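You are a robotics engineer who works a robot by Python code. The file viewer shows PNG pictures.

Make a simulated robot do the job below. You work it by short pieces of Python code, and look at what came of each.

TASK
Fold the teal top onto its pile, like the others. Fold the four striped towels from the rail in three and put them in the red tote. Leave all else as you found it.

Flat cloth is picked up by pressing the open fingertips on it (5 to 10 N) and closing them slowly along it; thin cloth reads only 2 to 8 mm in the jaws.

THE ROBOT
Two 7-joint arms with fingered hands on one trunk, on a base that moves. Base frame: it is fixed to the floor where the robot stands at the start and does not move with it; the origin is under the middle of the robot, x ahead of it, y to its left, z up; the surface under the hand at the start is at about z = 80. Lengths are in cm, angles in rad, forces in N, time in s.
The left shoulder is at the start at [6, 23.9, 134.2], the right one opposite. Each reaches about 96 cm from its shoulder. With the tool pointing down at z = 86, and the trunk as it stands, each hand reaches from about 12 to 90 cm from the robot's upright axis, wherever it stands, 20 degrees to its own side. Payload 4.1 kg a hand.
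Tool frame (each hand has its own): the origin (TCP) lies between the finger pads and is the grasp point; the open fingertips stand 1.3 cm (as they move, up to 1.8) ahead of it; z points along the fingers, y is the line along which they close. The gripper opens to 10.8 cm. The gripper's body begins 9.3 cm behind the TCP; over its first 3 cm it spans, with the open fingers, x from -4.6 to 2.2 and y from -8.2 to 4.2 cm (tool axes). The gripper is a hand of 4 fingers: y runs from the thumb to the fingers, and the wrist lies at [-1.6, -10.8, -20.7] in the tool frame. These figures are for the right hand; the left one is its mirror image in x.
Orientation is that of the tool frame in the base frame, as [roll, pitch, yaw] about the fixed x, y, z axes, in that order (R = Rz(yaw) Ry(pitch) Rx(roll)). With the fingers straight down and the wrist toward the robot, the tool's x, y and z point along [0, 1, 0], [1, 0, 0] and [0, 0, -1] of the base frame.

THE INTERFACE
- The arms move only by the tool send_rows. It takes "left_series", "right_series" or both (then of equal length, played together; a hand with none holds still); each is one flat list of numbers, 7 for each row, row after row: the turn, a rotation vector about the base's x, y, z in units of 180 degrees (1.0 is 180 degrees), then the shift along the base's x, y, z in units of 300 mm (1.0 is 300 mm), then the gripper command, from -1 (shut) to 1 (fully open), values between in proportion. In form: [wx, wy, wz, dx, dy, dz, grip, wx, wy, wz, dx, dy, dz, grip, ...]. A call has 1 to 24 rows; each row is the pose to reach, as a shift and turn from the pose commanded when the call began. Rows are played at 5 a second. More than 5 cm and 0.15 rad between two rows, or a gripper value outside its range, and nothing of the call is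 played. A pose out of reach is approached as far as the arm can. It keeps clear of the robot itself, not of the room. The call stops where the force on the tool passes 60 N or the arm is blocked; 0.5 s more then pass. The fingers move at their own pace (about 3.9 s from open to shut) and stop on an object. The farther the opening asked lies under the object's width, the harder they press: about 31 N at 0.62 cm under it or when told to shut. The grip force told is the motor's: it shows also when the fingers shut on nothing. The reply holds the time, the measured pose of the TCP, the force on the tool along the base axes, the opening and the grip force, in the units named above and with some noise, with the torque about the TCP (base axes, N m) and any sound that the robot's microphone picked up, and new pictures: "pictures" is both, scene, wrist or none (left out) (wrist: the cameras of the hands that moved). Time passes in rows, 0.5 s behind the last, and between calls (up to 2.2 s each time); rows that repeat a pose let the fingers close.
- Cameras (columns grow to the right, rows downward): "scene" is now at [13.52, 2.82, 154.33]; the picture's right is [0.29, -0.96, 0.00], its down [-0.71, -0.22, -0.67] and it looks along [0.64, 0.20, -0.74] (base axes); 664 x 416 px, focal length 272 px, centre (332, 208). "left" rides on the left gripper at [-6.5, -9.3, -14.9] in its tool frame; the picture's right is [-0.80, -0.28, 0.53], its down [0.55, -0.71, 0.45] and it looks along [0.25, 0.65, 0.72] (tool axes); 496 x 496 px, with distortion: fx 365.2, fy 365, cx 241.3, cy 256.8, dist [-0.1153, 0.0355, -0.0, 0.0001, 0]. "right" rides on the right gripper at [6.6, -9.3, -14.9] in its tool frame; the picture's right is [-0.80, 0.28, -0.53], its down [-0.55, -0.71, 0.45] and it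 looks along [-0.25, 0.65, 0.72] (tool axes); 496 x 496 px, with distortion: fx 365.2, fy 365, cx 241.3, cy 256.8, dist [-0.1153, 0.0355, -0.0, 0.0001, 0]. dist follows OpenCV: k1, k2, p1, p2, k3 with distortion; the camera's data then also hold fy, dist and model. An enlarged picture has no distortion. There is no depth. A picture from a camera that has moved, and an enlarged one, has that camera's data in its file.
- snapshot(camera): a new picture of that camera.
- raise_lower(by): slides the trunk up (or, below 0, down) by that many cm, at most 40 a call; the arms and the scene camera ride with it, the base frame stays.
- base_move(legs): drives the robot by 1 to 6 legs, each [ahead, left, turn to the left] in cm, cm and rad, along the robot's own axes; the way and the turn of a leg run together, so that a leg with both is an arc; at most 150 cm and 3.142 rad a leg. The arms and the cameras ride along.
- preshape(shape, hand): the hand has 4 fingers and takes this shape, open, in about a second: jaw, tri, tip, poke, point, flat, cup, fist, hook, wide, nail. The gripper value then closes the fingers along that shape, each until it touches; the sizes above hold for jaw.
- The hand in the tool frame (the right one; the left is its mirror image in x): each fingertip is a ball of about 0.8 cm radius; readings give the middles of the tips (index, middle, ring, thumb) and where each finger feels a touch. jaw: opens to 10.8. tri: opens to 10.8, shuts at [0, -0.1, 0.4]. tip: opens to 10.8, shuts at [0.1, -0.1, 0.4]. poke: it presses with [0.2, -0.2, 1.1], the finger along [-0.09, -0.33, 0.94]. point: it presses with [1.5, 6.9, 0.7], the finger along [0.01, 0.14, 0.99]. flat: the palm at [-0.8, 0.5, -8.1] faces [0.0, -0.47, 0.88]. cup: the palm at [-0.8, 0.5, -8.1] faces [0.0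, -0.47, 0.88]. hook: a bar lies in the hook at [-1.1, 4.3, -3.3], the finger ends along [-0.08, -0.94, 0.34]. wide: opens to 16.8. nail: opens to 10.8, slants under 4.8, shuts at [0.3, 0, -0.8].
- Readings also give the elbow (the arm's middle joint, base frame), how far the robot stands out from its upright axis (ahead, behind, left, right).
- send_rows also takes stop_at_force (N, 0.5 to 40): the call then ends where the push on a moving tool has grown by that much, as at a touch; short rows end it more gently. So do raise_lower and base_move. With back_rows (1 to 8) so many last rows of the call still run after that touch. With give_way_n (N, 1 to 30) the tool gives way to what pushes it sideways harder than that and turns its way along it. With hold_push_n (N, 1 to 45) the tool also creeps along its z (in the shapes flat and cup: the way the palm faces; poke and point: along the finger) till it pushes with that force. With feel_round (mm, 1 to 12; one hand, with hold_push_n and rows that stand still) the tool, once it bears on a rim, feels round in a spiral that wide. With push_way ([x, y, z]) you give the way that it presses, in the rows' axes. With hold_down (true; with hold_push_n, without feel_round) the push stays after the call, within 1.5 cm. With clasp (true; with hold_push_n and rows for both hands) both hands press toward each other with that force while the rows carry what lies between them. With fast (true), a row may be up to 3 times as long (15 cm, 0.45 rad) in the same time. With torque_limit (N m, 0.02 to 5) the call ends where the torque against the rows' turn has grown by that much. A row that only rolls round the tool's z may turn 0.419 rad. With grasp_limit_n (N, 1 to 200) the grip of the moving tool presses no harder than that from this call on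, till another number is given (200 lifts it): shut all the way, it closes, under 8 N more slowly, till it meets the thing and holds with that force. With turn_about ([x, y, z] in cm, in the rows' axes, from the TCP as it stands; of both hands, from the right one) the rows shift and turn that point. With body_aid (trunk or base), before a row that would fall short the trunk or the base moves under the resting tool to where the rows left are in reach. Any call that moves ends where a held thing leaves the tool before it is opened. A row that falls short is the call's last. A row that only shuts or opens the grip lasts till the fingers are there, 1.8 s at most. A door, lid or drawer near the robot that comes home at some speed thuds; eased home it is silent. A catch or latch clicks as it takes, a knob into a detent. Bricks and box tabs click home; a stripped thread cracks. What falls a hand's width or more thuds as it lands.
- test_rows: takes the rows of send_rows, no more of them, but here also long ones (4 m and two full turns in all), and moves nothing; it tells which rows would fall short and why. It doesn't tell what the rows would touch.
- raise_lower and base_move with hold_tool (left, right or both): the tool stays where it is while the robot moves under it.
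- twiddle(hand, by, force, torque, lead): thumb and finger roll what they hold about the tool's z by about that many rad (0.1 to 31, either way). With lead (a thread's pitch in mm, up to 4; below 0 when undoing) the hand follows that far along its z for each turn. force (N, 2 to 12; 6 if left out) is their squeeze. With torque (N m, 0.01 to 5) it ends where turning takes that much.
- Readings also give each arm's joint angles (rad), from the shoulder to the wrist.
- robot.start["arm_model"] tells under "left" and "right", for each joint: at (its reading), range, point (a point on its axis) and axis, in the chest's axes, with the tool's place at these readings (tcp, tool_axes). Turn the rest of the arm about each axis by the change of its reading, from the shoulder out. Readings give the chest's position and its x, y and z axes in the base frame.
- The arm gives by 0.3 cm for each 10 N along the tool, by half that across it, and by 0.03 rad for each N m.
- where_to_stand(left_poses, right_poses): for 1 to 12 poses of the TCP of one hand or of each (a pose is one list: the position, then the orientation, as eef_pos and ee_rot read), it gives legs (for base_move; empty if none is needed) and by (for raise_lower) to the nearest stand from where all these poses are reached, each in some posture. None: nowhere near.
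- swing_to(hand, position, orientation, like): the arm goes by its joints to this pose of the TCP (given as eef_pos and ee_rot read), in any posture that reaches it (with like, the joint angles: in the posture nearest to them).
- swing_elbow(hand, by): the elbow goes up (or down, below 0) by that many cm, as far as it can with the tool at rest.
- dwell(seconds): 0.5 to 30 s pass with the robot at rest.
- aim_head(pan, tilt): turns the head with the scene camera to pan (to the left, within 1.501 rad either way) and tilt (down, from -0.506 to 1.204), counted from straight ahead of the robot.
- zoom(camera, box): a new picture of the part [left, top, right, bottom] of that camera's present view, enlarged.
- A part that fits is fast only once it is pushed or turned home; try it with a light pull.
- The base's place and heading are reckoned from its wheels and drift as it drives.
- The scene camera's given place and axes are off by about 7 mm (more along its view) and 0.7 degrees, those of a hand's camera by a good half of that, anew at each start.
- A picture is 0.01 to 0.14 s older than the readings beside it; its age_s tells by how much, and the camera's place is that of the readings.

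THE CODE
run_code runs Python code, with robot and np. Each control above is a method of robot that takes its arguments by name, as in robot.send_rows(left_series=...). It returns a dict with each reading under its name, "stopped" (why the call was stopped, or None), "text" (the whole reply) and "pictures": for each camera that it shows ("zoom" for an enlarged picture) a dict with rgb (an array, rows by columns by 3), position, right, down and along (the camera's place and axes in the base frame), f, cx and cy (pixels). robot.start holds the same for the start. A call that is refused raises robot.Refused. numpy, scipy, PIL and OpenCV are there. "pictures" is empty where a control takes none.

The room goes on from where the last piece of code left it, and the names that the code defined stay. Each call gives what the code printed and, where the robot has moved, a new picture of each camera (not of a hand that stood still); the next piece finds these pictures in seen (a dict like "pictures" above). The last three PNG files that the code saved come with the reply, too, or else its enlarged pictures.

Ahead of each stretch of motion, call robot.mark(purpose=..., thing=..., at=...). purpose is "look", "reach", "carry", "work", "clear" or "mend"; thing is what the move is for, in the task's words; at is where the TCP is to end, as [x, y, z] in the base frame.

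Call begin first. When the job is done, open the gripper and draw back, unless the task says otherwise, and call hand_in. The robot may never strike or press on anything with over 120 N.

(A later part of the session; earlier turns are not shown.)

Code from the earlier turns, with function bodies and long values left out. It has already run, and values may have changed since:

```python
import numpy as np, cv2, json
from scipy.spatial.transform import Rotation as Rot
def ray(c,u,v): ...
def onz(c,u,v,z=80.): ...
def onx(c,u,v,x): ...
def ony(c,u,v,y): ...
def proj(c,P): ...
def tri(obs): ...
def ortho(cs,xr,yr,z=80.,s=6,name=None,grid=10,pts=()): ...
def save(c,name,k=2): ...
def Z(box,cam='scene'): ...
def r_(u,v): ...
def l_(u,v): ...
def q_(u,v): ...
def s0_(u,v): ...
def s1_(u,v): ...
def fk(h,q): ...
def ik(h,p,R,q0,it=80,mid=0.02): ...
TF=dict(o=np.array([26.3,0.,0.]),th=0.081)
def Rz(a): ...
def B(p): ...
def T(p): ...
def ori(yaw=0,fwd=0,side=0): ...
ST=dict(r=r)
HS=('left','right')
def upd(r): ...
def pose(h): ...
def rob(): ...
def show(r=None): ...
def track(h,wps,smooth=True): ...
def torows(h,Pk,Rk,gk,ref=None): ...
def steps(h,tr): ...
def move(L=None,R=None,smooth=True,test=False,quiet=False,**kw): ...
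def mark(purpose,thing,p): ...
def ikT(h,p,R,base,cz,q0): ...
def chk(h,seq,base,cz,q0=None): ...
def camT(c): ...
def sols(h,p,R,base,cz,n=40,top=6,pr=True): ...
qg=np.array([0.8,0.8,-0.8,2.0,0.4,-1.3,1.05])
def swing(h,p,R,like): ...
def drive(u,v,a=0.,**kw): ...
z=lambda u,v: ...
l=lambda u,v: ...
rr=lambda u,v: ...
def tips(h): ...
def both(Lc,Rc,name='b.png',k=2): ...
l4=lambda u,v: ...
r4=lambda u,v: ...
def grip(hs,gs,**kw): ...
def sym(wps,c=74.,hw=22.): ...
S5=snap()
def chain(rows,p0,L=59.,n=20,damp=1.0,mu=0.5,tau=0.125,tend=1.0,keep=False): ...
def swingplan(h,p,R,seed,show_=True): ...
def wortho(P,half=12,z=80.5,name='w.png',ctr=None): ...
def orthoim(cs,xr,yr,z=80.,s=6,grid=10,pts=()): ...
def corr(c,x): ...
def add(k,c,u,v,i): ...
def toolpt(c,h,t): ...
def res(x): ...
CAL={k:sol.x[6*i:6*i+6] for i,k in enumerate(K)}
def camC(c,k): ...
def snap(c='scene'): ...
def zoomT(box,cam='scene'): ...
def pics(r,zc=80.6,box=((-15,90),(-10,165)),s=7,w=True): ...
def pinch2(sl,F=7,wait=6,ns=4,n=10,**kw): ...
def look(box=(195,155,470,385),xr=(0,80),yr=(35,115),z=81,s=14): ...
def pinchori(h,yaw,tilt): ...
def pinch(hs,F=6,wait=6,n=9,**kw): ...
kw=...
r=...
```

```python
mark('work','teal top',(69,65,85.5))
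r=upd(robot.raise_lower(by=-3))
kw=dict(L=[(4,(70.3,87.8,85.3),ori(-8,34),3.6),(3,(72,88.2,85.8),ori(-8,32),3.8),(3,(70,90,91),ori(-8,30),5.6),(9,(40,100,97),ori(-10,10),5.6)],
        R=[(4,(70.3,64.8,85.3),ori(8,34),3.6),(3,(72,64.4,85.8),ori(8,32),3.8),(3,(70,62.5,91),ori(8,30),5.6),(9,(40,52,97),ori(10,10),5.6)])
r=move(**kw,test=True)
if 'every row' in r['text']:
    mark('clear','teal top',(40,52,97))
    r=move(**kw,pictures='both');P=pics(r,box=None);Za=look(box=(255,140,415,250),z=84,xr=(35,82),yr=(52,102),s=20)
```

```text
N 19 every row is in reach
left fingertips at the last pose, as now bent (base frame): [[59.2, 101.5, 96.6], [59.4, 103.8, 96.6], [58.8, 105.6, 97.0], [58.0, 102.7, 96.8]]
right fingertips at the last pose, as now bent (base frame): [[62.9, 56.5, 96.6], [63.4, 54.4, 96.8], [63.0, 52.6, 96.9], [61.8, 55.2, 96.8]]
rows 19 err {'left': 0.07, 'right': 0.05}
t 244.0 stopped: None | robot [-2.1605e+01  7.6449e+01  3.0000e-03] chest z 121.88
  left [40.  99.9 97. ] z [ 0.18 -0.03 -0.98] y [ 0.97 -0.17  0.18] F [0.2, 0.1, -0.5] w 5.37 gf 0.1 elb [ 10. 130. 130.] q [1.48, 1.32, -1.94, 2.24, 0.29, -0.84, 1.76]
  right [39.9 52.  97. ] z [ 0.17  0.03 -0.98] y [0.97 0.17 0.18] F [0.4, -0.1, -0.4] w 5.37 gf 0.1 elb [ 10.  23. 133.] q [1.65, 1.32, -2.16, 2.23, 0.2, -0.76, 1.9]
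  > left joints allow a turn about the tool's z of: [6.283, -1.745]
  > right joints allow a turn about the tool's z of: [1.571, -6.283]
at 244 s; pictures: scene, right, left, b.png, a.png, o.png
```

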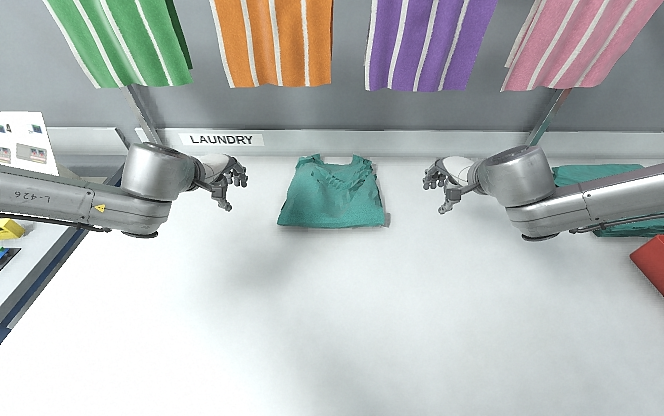

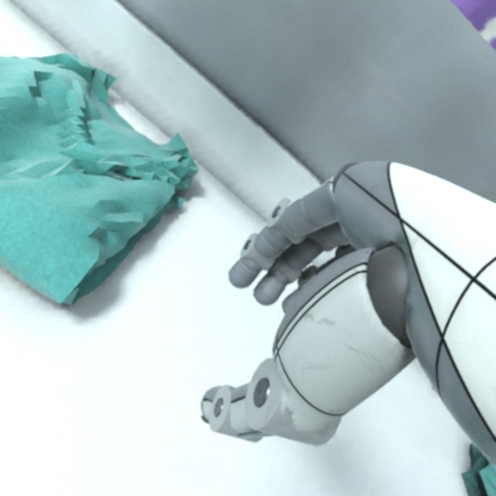

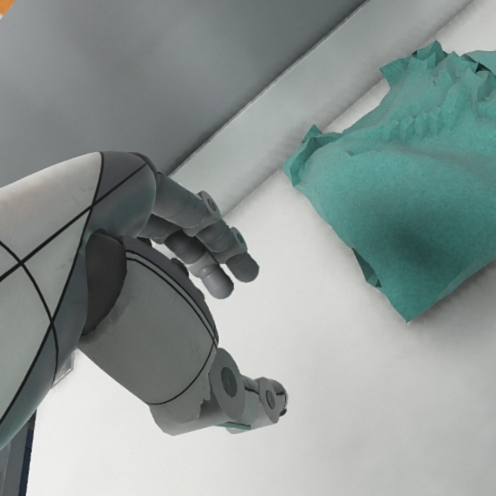

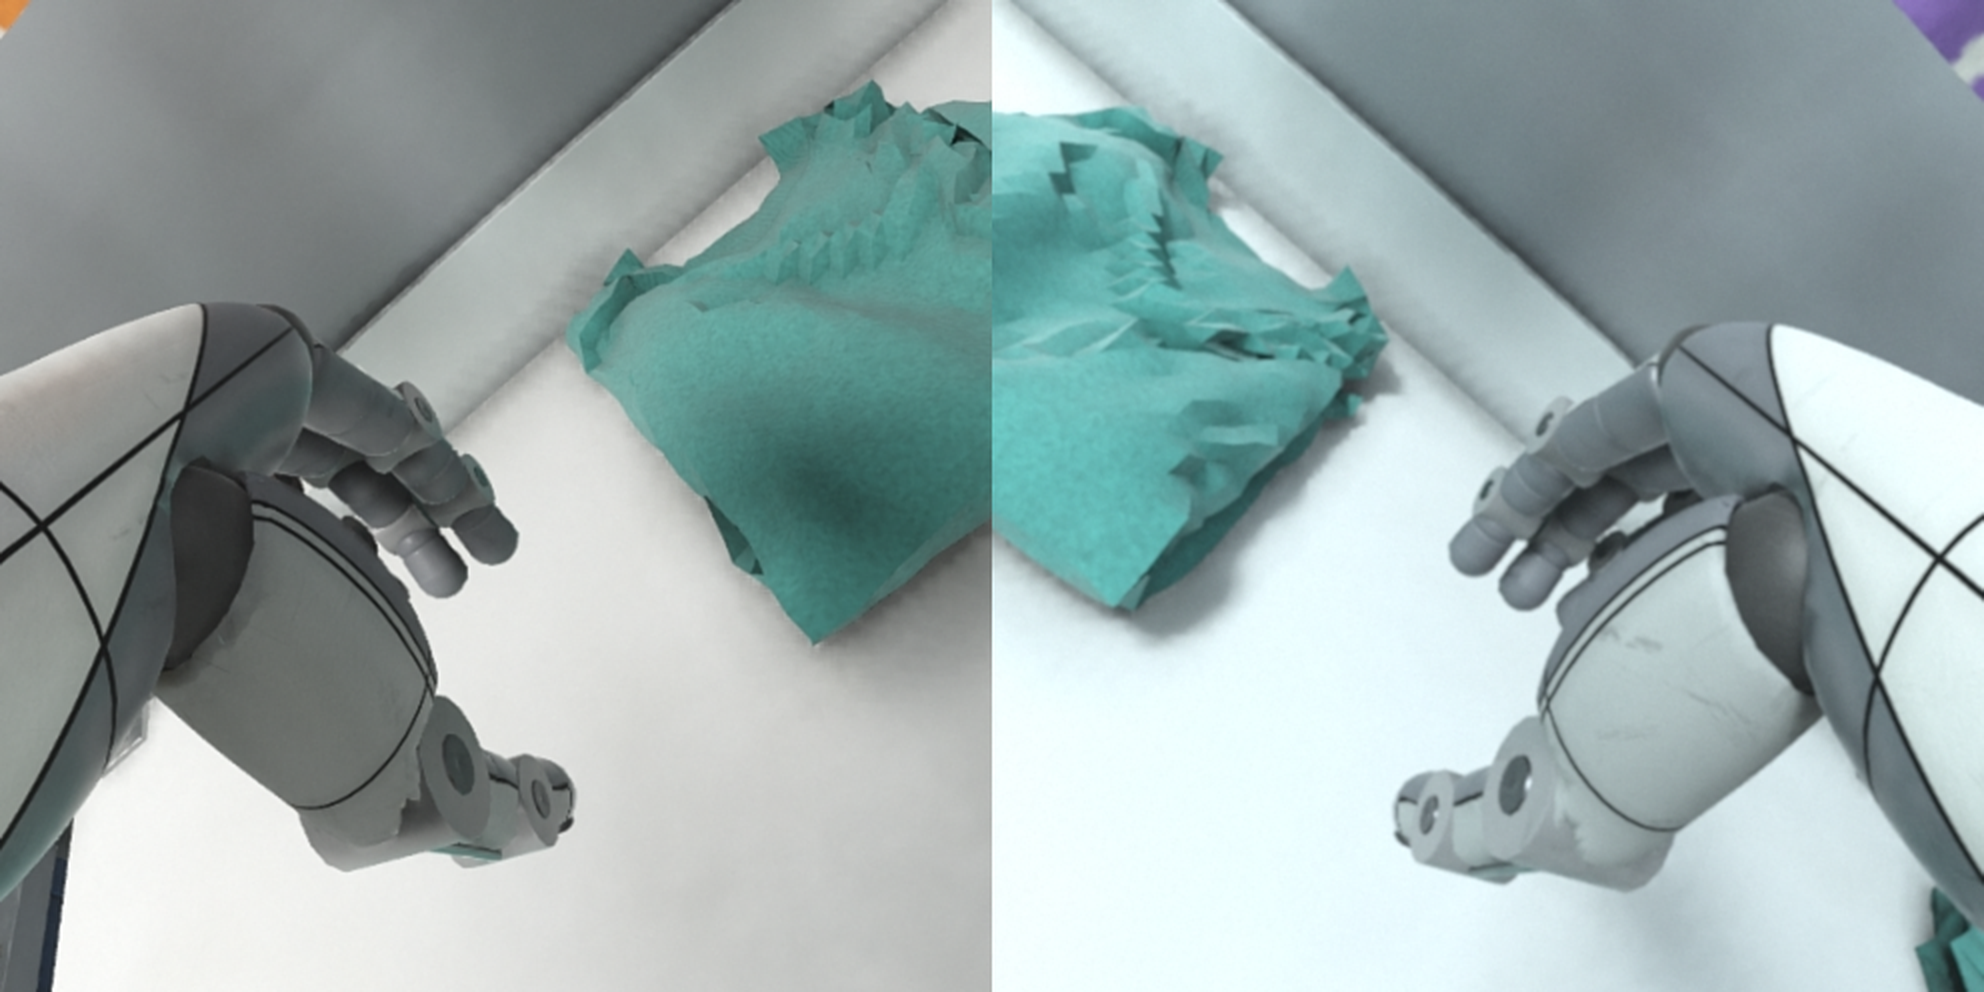

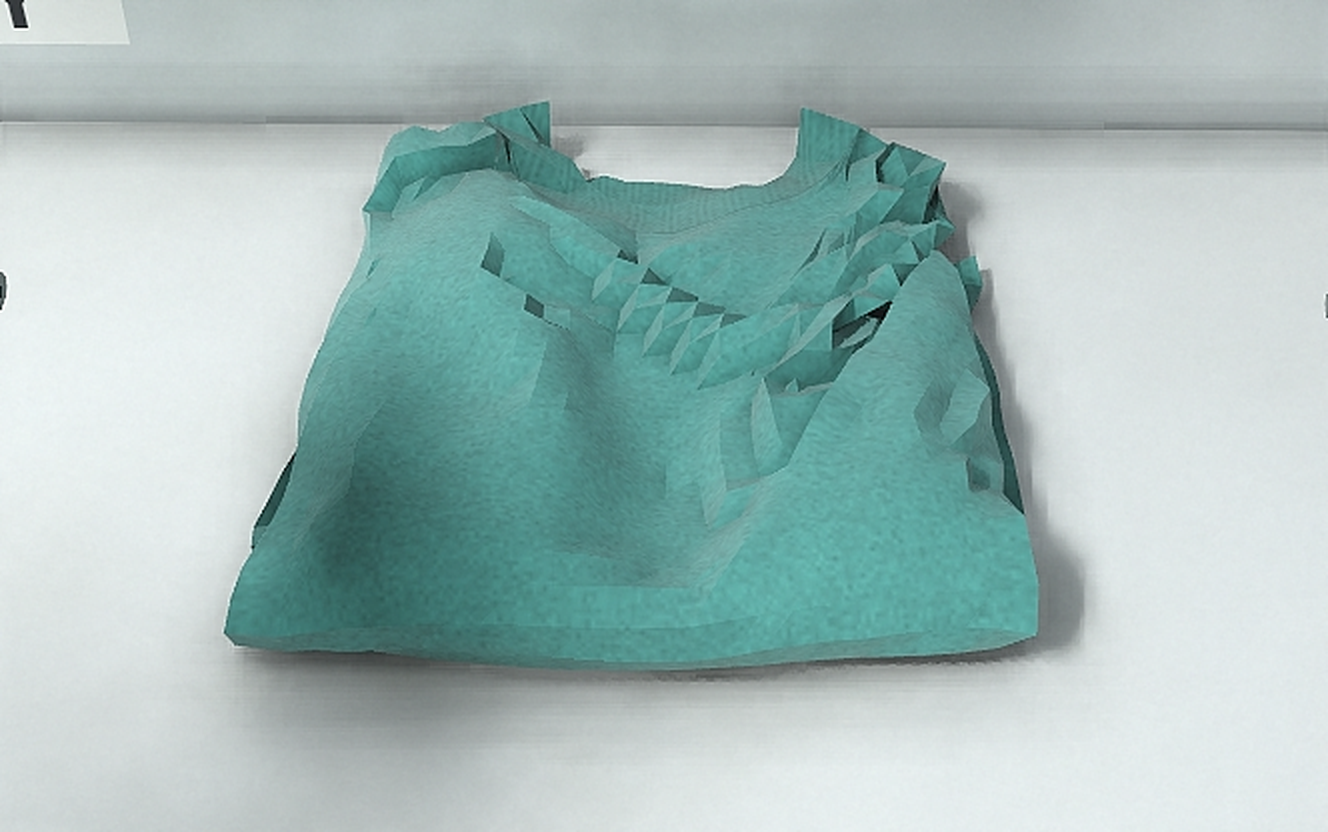

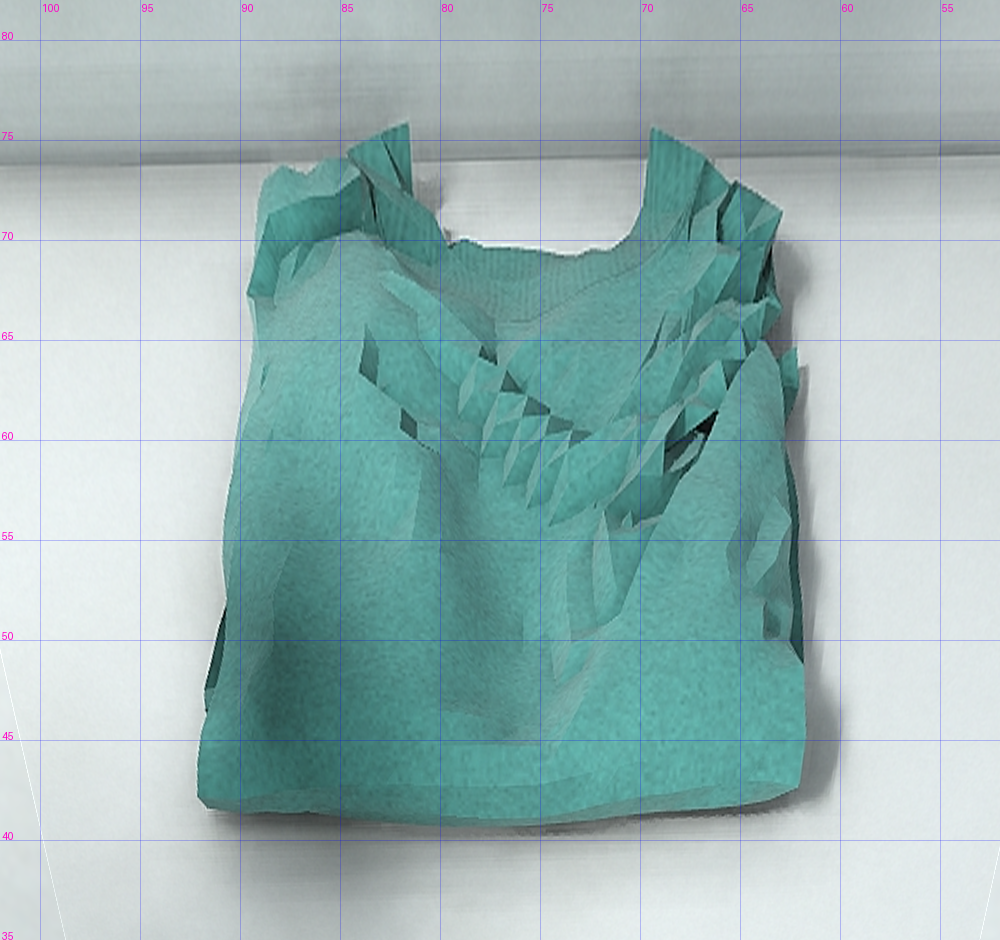

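```python
S5c=corr(S5,CAL['scene'])
for n,uv in dict(LF=(365,745),RF=(1190,742),Rbar=(1240,700),Rbar2=(1290,680)).items(): print(n,onz(S5c,uv[0]/2,uv[1]/2,0).round(1),onz(S5c,uv[0]/2,uv[1]/2,15).round(1))
print('edge R',onz(S5c,664,300,80))
PL,PR=P['left'],P['right']
print('fold L',tri([(PL,816/2,643/2),(Za,227/2,634/2)]),'fold R',tri([(PR,(1118-992)/2,606/2),(Za,1038/2,634/2)]))
print('tip L',tri([(PL,628/2,248/2),(Za,549/2,101/2),(PR,(1224-992)/2,155/2)]),'tip R',tri([(PL,759/2,137/2),(Za,802/2,108/2),(PR,(1348-992)/2,265/2)]))
save(S5c,'a.png')
r=robot.where_to_stand(right_poses=[list(map(float,B((68,-27,87))))+list(map(float,Rot.from_matrix(Rz(TF['th'])@ori(45,10,-20)).as_euler('xyz')))],left_poses=[list(map(float,B((46,-27,87))))+list(map(float,Rot.from_matrix(Rz(TF['th'])@ori(45,0,-20)).as_euler('xyz')))]);print(r['text'])
```

```text
LF [  2.4 141.5   0. ] [ -0.8 134.4  15. ]
RF [  4.  -48.4   0. ] [  0.6 -35.5  15. ]
Rbar [ 13.  -66.6   0. ] [  8.7 -51.8  15. ]
Rbar2 [ 17.7 -82.6   0. ] [ 12.9 -66.   15. ]
edge R [ 1.08479319 -6.15408738 80.        ]
fold L (array([43.16, 92.36, 82.6 ]), [0.08, 0.08]) fold R (array([43.84, 61.64, 82.6 ]), [0.0, 0.0])
tip L (array([75.91, 81.51, 83.88]), [0.03, 0.05, 0.02]) tip R (array([75.31, 69.28, 84.11]), [0.06, 0.11, 0.06])
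legs: [[15.0, -82.5, 0.0]]
by: 0.0
at 244 s; pictures: scene, a.png
```

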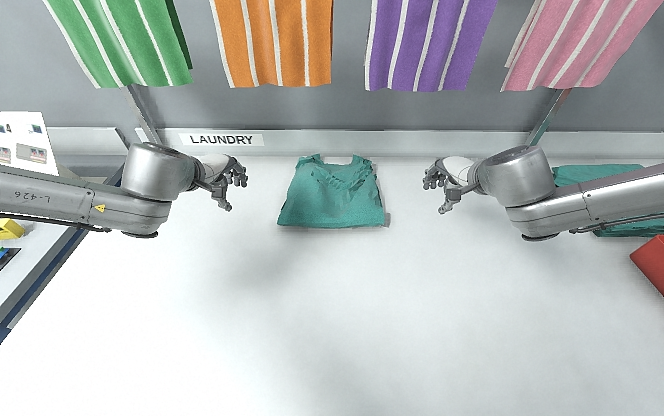

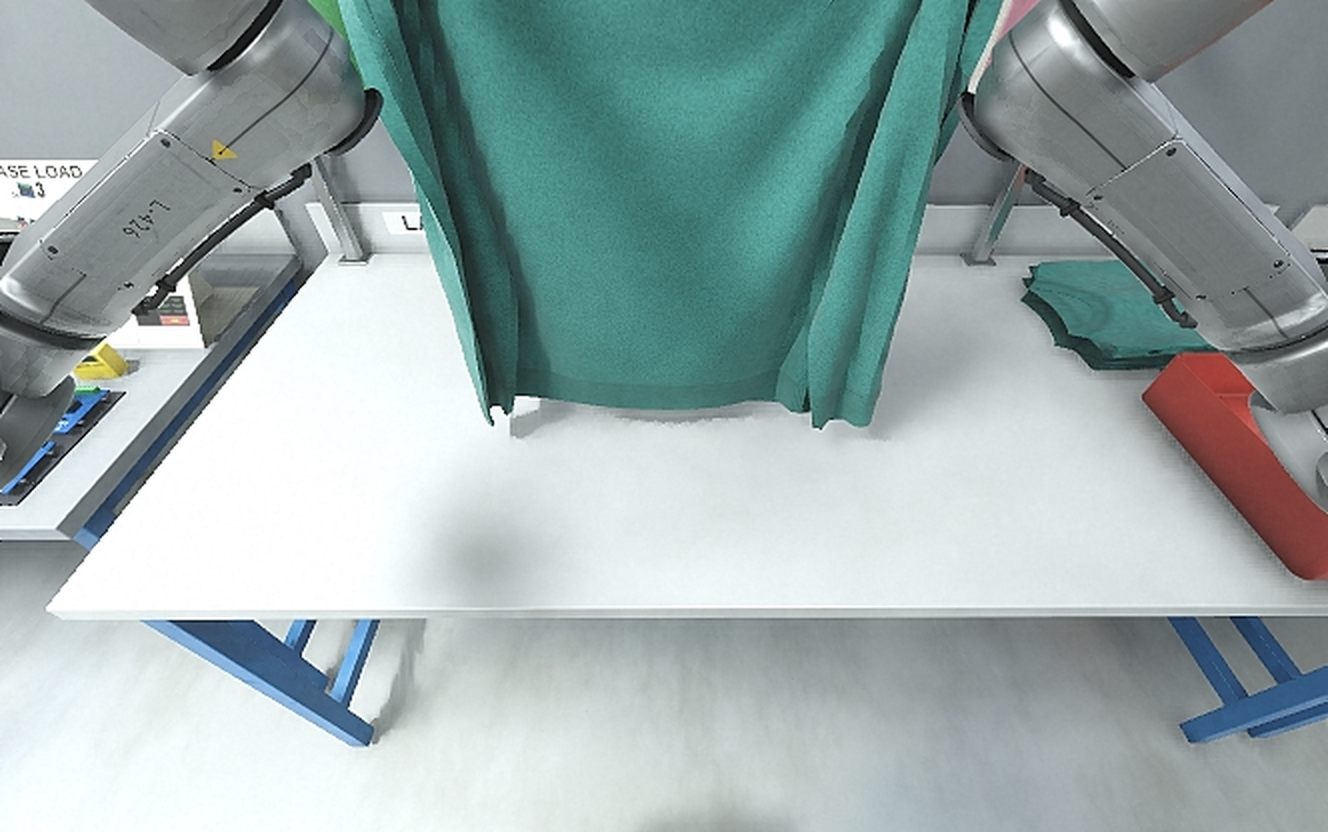

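```python
def Rw(yaw,tu=0,tv=0):
    """upright hand at this yaw, then fingers leaned away from the robot (tu) and to the left (tv), in table axes"""
    return Rot.from_euler('y',-tu,degrees=True).as_matrix()@Rot.from_euler('x',tv,degrees=True).as_matrix()@ori(yaw)
for cz in (122,117):
  for yaw in(55,70):
    print('cz',cz,'yaw',yaw)
    for z in (96,87):
        chk('right',[((67.5,-27,z),Rw(yaw,32,0))],(-21.5,-13,0),cz,qg)
        chk('left',[((46,-27,z),Rw(yaw,20,-20))],(-21.5,-13,0),cz,[1,0.2,-1.1,1.4,.5,-1.7,2.6])
```

```text
cz 122 yaw 55
  right [ 68. -27.  96.] err 0.0 0.00 margin 1.10 q [1.2, 0.7, -1.25, 1.2, 1.1, -0.37, -0.17] elb [ 22. -52. 115.] wr [ 52. -37. 111.]
  left [ 46 -27  96] err 0.0 0.00 margin 0.17 q [1.08, 0.04, -1.05, 1.46, 0.24, -1.84, 2.32] elb [ 20.   3. 104.] wr [ 31. -27. 114.]
  right [ 68. -27.  87.] err 0.0 0.00 margin 0.99 q [1.19, 0.61, -1.51, 1.03, 1.02, -0.1, 0.02] elb [ 22. -49. 113.] wr [ 52. -37. 102.]
  left [ 46 -27  87] err 0.0 0.00 margin 0.33 q [0.92, -0.03, -1.07, 1.32, 0.07, -1.68, 2.29] elb [16.  2. 99.] wr [ 31. -27. 105.]
cz 122 yaw 70
  right [ 68. -27.  96.] err 0.0 0.00 margin 1.05 q [1.26, 0.66, -1.19, 1.09, 1.6, -0.52, -0.86] elb [ 23. -50. 117.] wr [ 55. -38. 112.]
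  left [ 46 -27  96] err 0.0 0.00 margin 0.07 q [1.11, -0.03, -0.98, 1.37, 0.31, -1.94, 2.49] elb [ 20.   0. 105.] wr [ 33. -29. 116.]
  right [ 68. -27.  87.] err 0.0 0.00 margin 0.47 q [1.37, 0.54, -2.1, 0.79, 0.65, 0.34, 0.63] elb [ 24. -45. 117.] wr [ 55. -38. 103.]
  left [ 46 -27  87] err 0.0 0.00 margin 0.23 q [0.96, -0.09, -1.0, 1.23, 0.15, -1.77, 2.46] elb [ 16.  -0. 100.] wr [ 33. -29. 107.]
cz 117 yaw 55
  right [ 68. -27.  96.] err 0.0 0.00 margin 1.13 q [1.22, 0.72, -1.16, 1.26, 1.13, -0.48, -0.2] elb [ 22. -52. 112.] wr [ 52. -37. 111.]
  left [ 46 -27  96] err 0.0 0.00 margin 0.10 q [1.18, 0.07, -1.04, 1.52, 0.35, -1.91, 2.34] elb [ 22.   3. 103.] wr [ 31. -27. 114.]
  right [ 68. -27.  87.] err 0.0 0.00 margin 1.07 q [1.19, 0.67, -1.35, 1.14, 1.08, -0.26, -0.12] elb [ 22. -51. 109.] wr [ 52. -37. 102.]
  left [ 46 -27  87] err 0.0 0.00 margin 0.23 q [1.0, 0.01, -1.06, 1.41, 0.16, -1.77, 2.3] elb [18.  3. 97.] wr [ 31. -27. 105.]
cz 117 yaw 70
  right [ 68. -27.  96.] err 0.0 0.00 margin 1.10 q [1.29, 0.7, -1.13, 1.14, 1.56, -0.61, -0.8] elb [ 23. -51. 114.] wr [ 55. -38. 112.]
  left [ 46 -27  96] err 1.1 0.05 margin 0.03 q [1.07, -0.17, -0.73, 1.33, 0.05, -1.98, 2.25] elb [18. -4. 99.] wr [ 33. -29. 116.]
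  right [ 68. -27.  87.] err 0.0 0.00 margin 0.99 q [1.23, 0.63, -1.23, 1.03, 1.66, -0.47, -0.95] elb [ 23. -49. 110.] wr [ 55. -38. 103.]
  left [ 46 -27  87] err 0.0 0.00 margin 0.14 q [1.04, -0.06, -0.98, 1.31, 0.24, -1.87, 2.47] elb [18.  0. 98.] wr [ 33. -29. 107.]
at 244 s; pictures: none, as the robot has not moved
```

```python
def turnpath(M0=np.array([45.3,77.]),ell=15,w=11.8,R1=13.5,top=110,R2=26,uend=55):
    C=M0+[ell,0];out=[];psi=0.
    def step(ds,k):
        nonlocal C,psi
        p2=psi+ds*k/2;C=C+ds*np.array([-np.cos(p2),-np.sin(p2)]);psi+=ds*k
        out.append((C+ell*np.array([-np.cos(psi),-np.sin(psi)]),psi))
    for i in range(20): step(R1*np.radians(top)/20,1/R1)
    back=R2*(1-np.cos(np.radians(top-90)));Ls=(uend-back-C[0])/np.sin(np.radians(top-90))
    for i in range(5): step(Ls/5,0)
    for i in range(5): step(R2*np.radians(top-90)/5,-1/R2)
    return out
TP=turnpath();WL=[];WR=[]
for i,(Mm,psi) in enumerate(TP):
    n=np.array([-np.sin(psi),np.cos(psi)]);a=np.degrees(psi);f=min(1,(i+1)/18);zz=86.5+4.5*min(1,(i+1)/14)+1.5*max(0,(i-22)/7)
    yaw=-15+min(a,100)*0.87
    WL.append((1,(*(Mm+11.8*n),zz),Rw(yaw,8+12*f,-20*f),None));WR.append((1,(*(Mm-11.8*n),zz),Rw(yaw,8+24*f,0),None))
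bb=(-21.5,46,0)
chk('left',[((45.3,88.8,82),Rw(-15,8))]+[(w[1],w[2]) for w in WL[3::5]+WL[-1:]],bb,121.8,qg)
chk('right',[((45.3,65.2,82),Rw(-15,8))]+[(w[1],w[2]) for w in WR[3::5]+WR[-1:]],bb,121.8,qg)
```

```text
left [45. 89. 82.] err 0.0 0.00 margin 0.82 q [0.47, 1.16, -0.82, 1.7, 0.75, -0.59, 0.56] elb [  0. 103. 108.] wr [ 32.  93. 101.]
  left [37. 81. 88.] err 0.0 0.00 margin 0.37 q [0.23, 1.13, -0.61, 2.15, 0.33, -1.0, 1.17] elb [ -5. 103. 105.] wr [ 22.  84. 106.]
  left [31. 69. 89.] err 0.0 0.00 margin 0.16 q [0.23, 0.66, -0.67, 2.36, -0.05, -1.65, 1.45] elb [-3. 92. 92.] wr [ 16.  69. 107.]
  left [32. 55. 91.] err 0.0 0.00 margin 0.08 q [0.29, -0.03, -0.62, 2.11, -0.52, -1.92, 1.44] elb [-1. 66. 86.] wr [ 18.  53. 110.]
  left [40. 43. 91.] err 0.0 0.00 margin 0.08 q [0.51, -0.32, -0.5, 1.62, -0.58, -1.9, 1.81] elb [ 4. 55. 91.] wr [ 27.  41. 111.]
  left [46. 28. 91.] err 0.0 0.00 margin 0.03 q [0.96, -0.37, -0.62, 1.01, -0.22, -1.77, 2.24] elb [ 12.  50. 101.] wr [ 34.  26. 111.]
  left [44. 20. 92.] err 0.0 0.00 margin 0.03 q [1.18, -0.37, -0.94, 0.86, 0.16, -1.72, 2.45] elb [ 14.  47. 107.] wr [ 31.  18. 112.]
  left [43. 19. 92.] err 0.1 0.00 margin 0.03 q [1.17, -0.37, -0.97, 0.9, 0.16, -1.72, 2.43] elb [ 14.  48. 107.] wr [ 30.  18. 111.]
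  right [45. 65. 82.] err 0.0 0.00 margin 0.22 q [1.0, -0.18, -1.17, 0.99, 0.07, -1.47, 1.63] elb [ 15.  37. 101.] wr [ 32.  66. 101.]
  right [46. 59. 88.] err 0.0 0.00 margin 0.50 q [0.94, 0.1, -1.15, 1.45, 0.04, -1.44, 1.33] elb [ 18.  26. 100.] wr [ 31.  57. 105.]
  right [49. 53. 89.] err 0.0 0.00 margin 0.76 q [0.93, 0.35, -1.16, 1.6, 0.13, -1.1, 0.97] elb [ 19.  17. 102.] wr [ 34.  47. 106.]
  right [55. 49. 91.] err 0.0 0.00 margin 0.90 q [1.04, 0.5, -1.2, 1.5, 0.41, -0.71, 0.49] elb [ 21.  12. 107.] wr [ 41.  40. 107.]
  right [62. 49. 91.] err 0.0 0.00 margin 0.86 q [1.25, 0.46, -1.37, 1.19, 1.0, -0.42, -0.19] elb [ 24.  16. 113.] wr [ 50.  38. 108.]
  right [68. 36. 91.] err 0.0 0.00 margin 0.86 q [1.21, 0.49, -1.07, 0.89, 1.56, -0.57, -1.01] elb [ 24.  15. 113.] wr [ 56.  25. 108.]
  right [68. 22. 92.] err 0.0 0.00 margin 0.93 q [1.05, 0.64, -0.74, 0.96, 1.53, -0.73, -1.17] elb [ 20.   7. 111.] wr [ 54.  11. 108.]
  right [67. 19. 92.] err 0.0 0.00 margin 1.01 q [0.97, 0.66, -0.61, 1.04, 1.43, -0.76, -1.1] elb [ 19.   5. 109.] wr [ 53.   9. 108.]
at 244 s; pictures: none, as the robot has not moved
```

```python
mark('reach','teal top',(45.3,65.2,86.5))
r=drive(-21.5,49,0)
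kw=dict(L=[(7,(44,86,93),Rw(-15,8),6.4),(3,(45.3,88.8,86.8),Rw(-15,8),6.4)],R=[(7,(43,58,93),Rw(-8,8),6.4),(3,(45.6,65.2,86.8),Rw(-15,8),6.4)])
r=move(**kw,test=True)
if 'every row' in r['text']:
    r=move(**kw,pictures='both');P=pics(r,box=None,w=False);wortho(P,half=10,z=82.5)
```

```text
t 246.4 stopped: None | robot [-2.1398e+01  4.9464e+01  6.0000e-03] chest z 121.88
  left [40.2 73.3 97. ] z [ 0.18 -0.03 -0.98] y [ 0.97 -0.16  0.18] F [0.1, 0.4, -1.0] w 5.37 gf 0.0 elb [ 10. 104. 130.] q [1.48, 1.31, -1.94, 2.24, 0.29, -0.84, 1.76]
  right [40.3 25.4 97. ] z [ 0.17  0.03 -0.98] y [0.97 0.17 0.18] F [-0.7, -0.5, 0.9] w 5.37 gf 0.1 elb [ 11.  -3. 133.] q [1.65, 1.32, -2.16, 2.23, 0.2, -0.76, 1.9]
N 11 every row is in reach
left fingertips at the last pose, as now bent (base frame): [[67.6, 90.8, 86.8], [68.0, 92.5, 86.9], [68.3, 94.4, 87.3], [60.9, 93.2, 86.0]]
right fingertips at the last pose, as now bent (base frame): [[70.2, 69.0, 86.9], [69.9, 67.2, 86.8], [69.5, 65.4, 87.0], [63.0, 69.1, 86.0]]
rows 11 err {'left': 0.15, 'right': 0.19}
t 249.7 stopped: None | robot [-2.1397e+01  4.9473e+01  6.0000e-03] chest z 121.83
  left [45.4 88.9 86.8] z [ 0.14  0.   -0.99] y [ 0.96 -0.26  0.13] F [0.5, -0.2, -2.6] w 6.32 gf 0.0 elb [  7. 106. 125.] q [1.21, 1.36, -1.88, 1.77, 0.17, -0.31, 1.6]
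  right [45.7 65.3 86.7] z [ 0.14 -0.   -0.99] y [ 0.96 -0.26  0.13] F [1.1, -0.4, -0.2] w 6.29 gf 0.1 elb [ 25.  37. 122.] q [1.62, 0.11, -1.91, 1.44, 0.87, -1.3, 2.25]
  > left joints allow a turn about the tool's z of: [6.283, -1.396]
  > right joints allow a turn about the tool's z of: [0.873, -2.443]
at 250 s; pictures: scene, right, left, w.png
```

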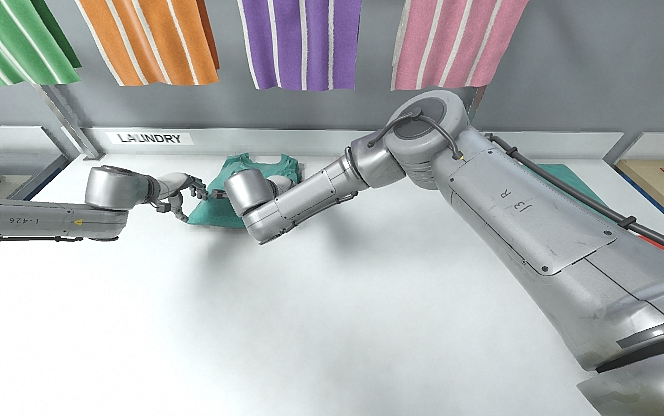

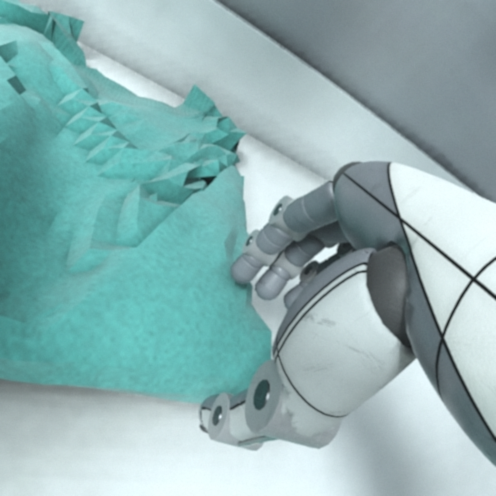

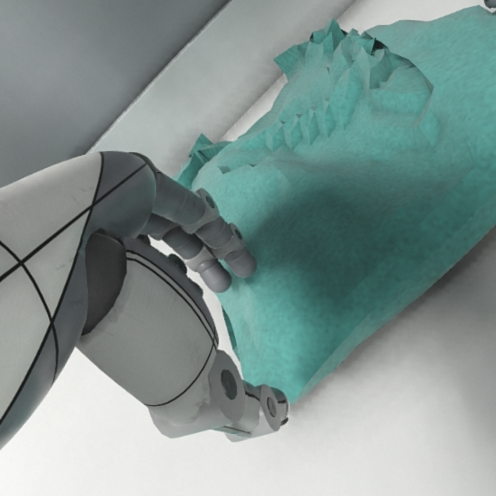

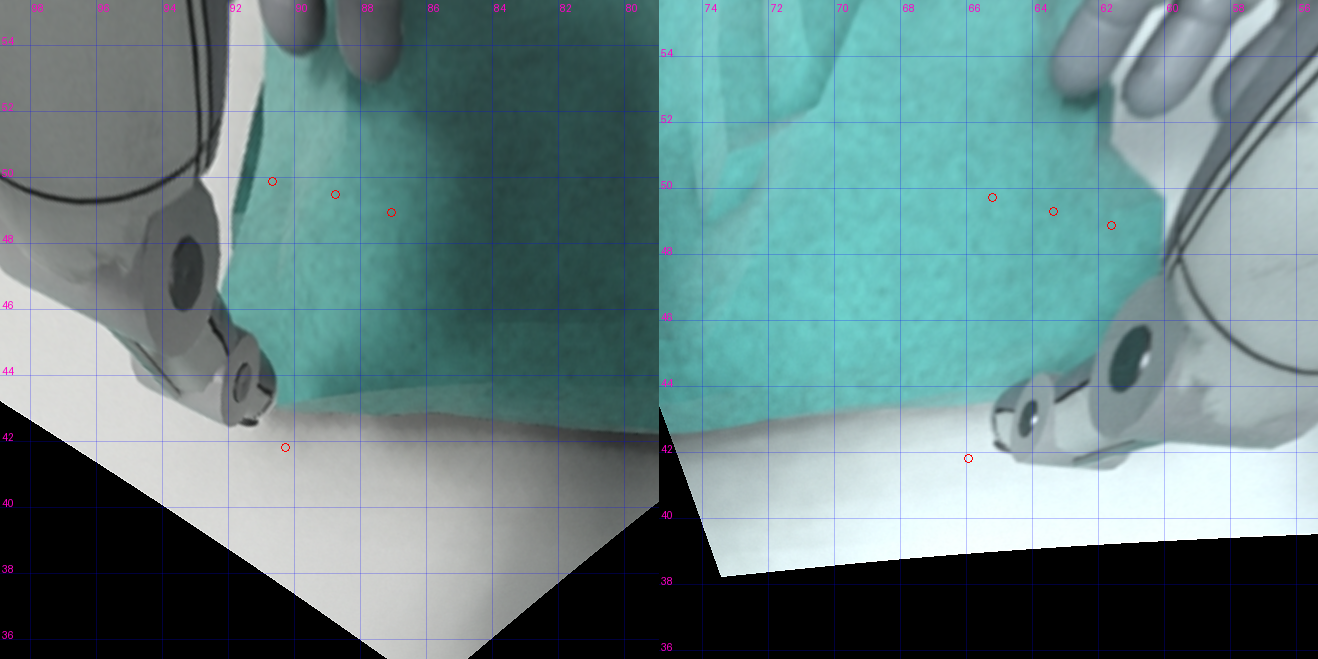

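```python
show()
for i,(a,b) in enumerate(zip(WL,WR)):
    print(i, np.round(a[1],1), np.round(b[1],1))
```

```text
t 249.7 stopped: None | robot [-2.1397e+01  4.9473e+01  6.0000e-03] chest z 121.83
  left [45.4 88.9 86.8] z [ 0.14  0.   -0.99] y [ 0.96 -0.26  0.13] F [0.5, -0.2, -2.6] w 6.32 gf 0.0 elb [  7. 106. 125.] q [1.21, 1.36, -1.88, 1.77, 0.17, -0.31, 1.6]
  right [45.7 65.3 86.7] z [ 0.14 -0.   -0.99] y [ 0.96 -0.26  0.13] F [1.1, -0.4, -0.2] w 6.29 gf 0.1 elb [ 25.  37. 122.] q [1.62, 0.11, -1.91, 1.44, 0.87, -1.3, 2.25]
  > left joints allow a turn about the tool's z of: [6.283, -1.396]
  > right joints allow a turn about the tool's z of: [0.873, -2.443]
0 [42.9 87.2 86.8] [45.2 63.8 86.8]
1 [40.7 85.5 87.1] [45.3 62.3 87.1]
2 [38.7 83.5 87.5] [45.4 60.9 87.5]
3 [36.9 81.3 87.8] [45.8 59.5 87.8]
4 [35.3 79.  88.1] [46.2 58.1 88.1]
5 [33.9 76.5 88.4] [46.8 56.8 88.4]
6 [32.8 74.  88.8] [47.5 55.5 88.8]
7 [31.9 71.3 89.1] [48.3 54.3 89.1]
8 [31.3 68.5 89.4] [49.3 53.2 89.4]
9 [31.  65.7 89.7] [50.3 52.2 89.7]
10 [30.9 62.9 90. ] [51.4 51.3 90. ]
11 [31.1 60.1 90.4] [52.6 50.5 90.4]
12 [31.5 57.3 90.7] [53.9 49.8 90.7]
13 [32.3 54.6 91. ] [55.3 49.3 91. ]
14 [33.3 51.9 91. ] [56.7 48.8 91. ]
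15 [34.5 49.4 91. ] [58.1 48.6 91. ]
16 [36. 47. 91.] [59.5 48.4 91. ]
17 [37.7 44.7 91. ] [61.  48.4 91. ]
18 [39.6 42.6 91. ] [62.4 48.5 91. ]
19 [41.7 40.7 91. ] [63.8 48.8 91. ]
20 [42.8 37.5 91. ] [65.  45.6 91. ]
21 [44.  34.3 91. ] [66.2 42.4 91. ]
22 [45.1 31.1 91. ] [67.3 39.2 91. ]
23 [46.3 27.9 91.2] [68.5 36.  91.2]
24 [47.5 24.7 91.4] [69.7 32.8 91.4]
25 [46.8 23.5 91.6] [69.5 30.  91.6]
26 [46.  22.3 91.9] [69.1 27.2 91.9]
27 [45.1 21.1 92.1] [68.5 24.4 92.1]
28 [44.2 20.  92.3] [67.8 21.7 92.3]
29 [43.2 19.  92.5] [66.8 19.  92.5]
at 250 s; pictures: none, as the robot has not moved
```

```python
c=snap('scene'); save(c,'s.png',2)
```

```text
at 250 s; pictures: s.png
```

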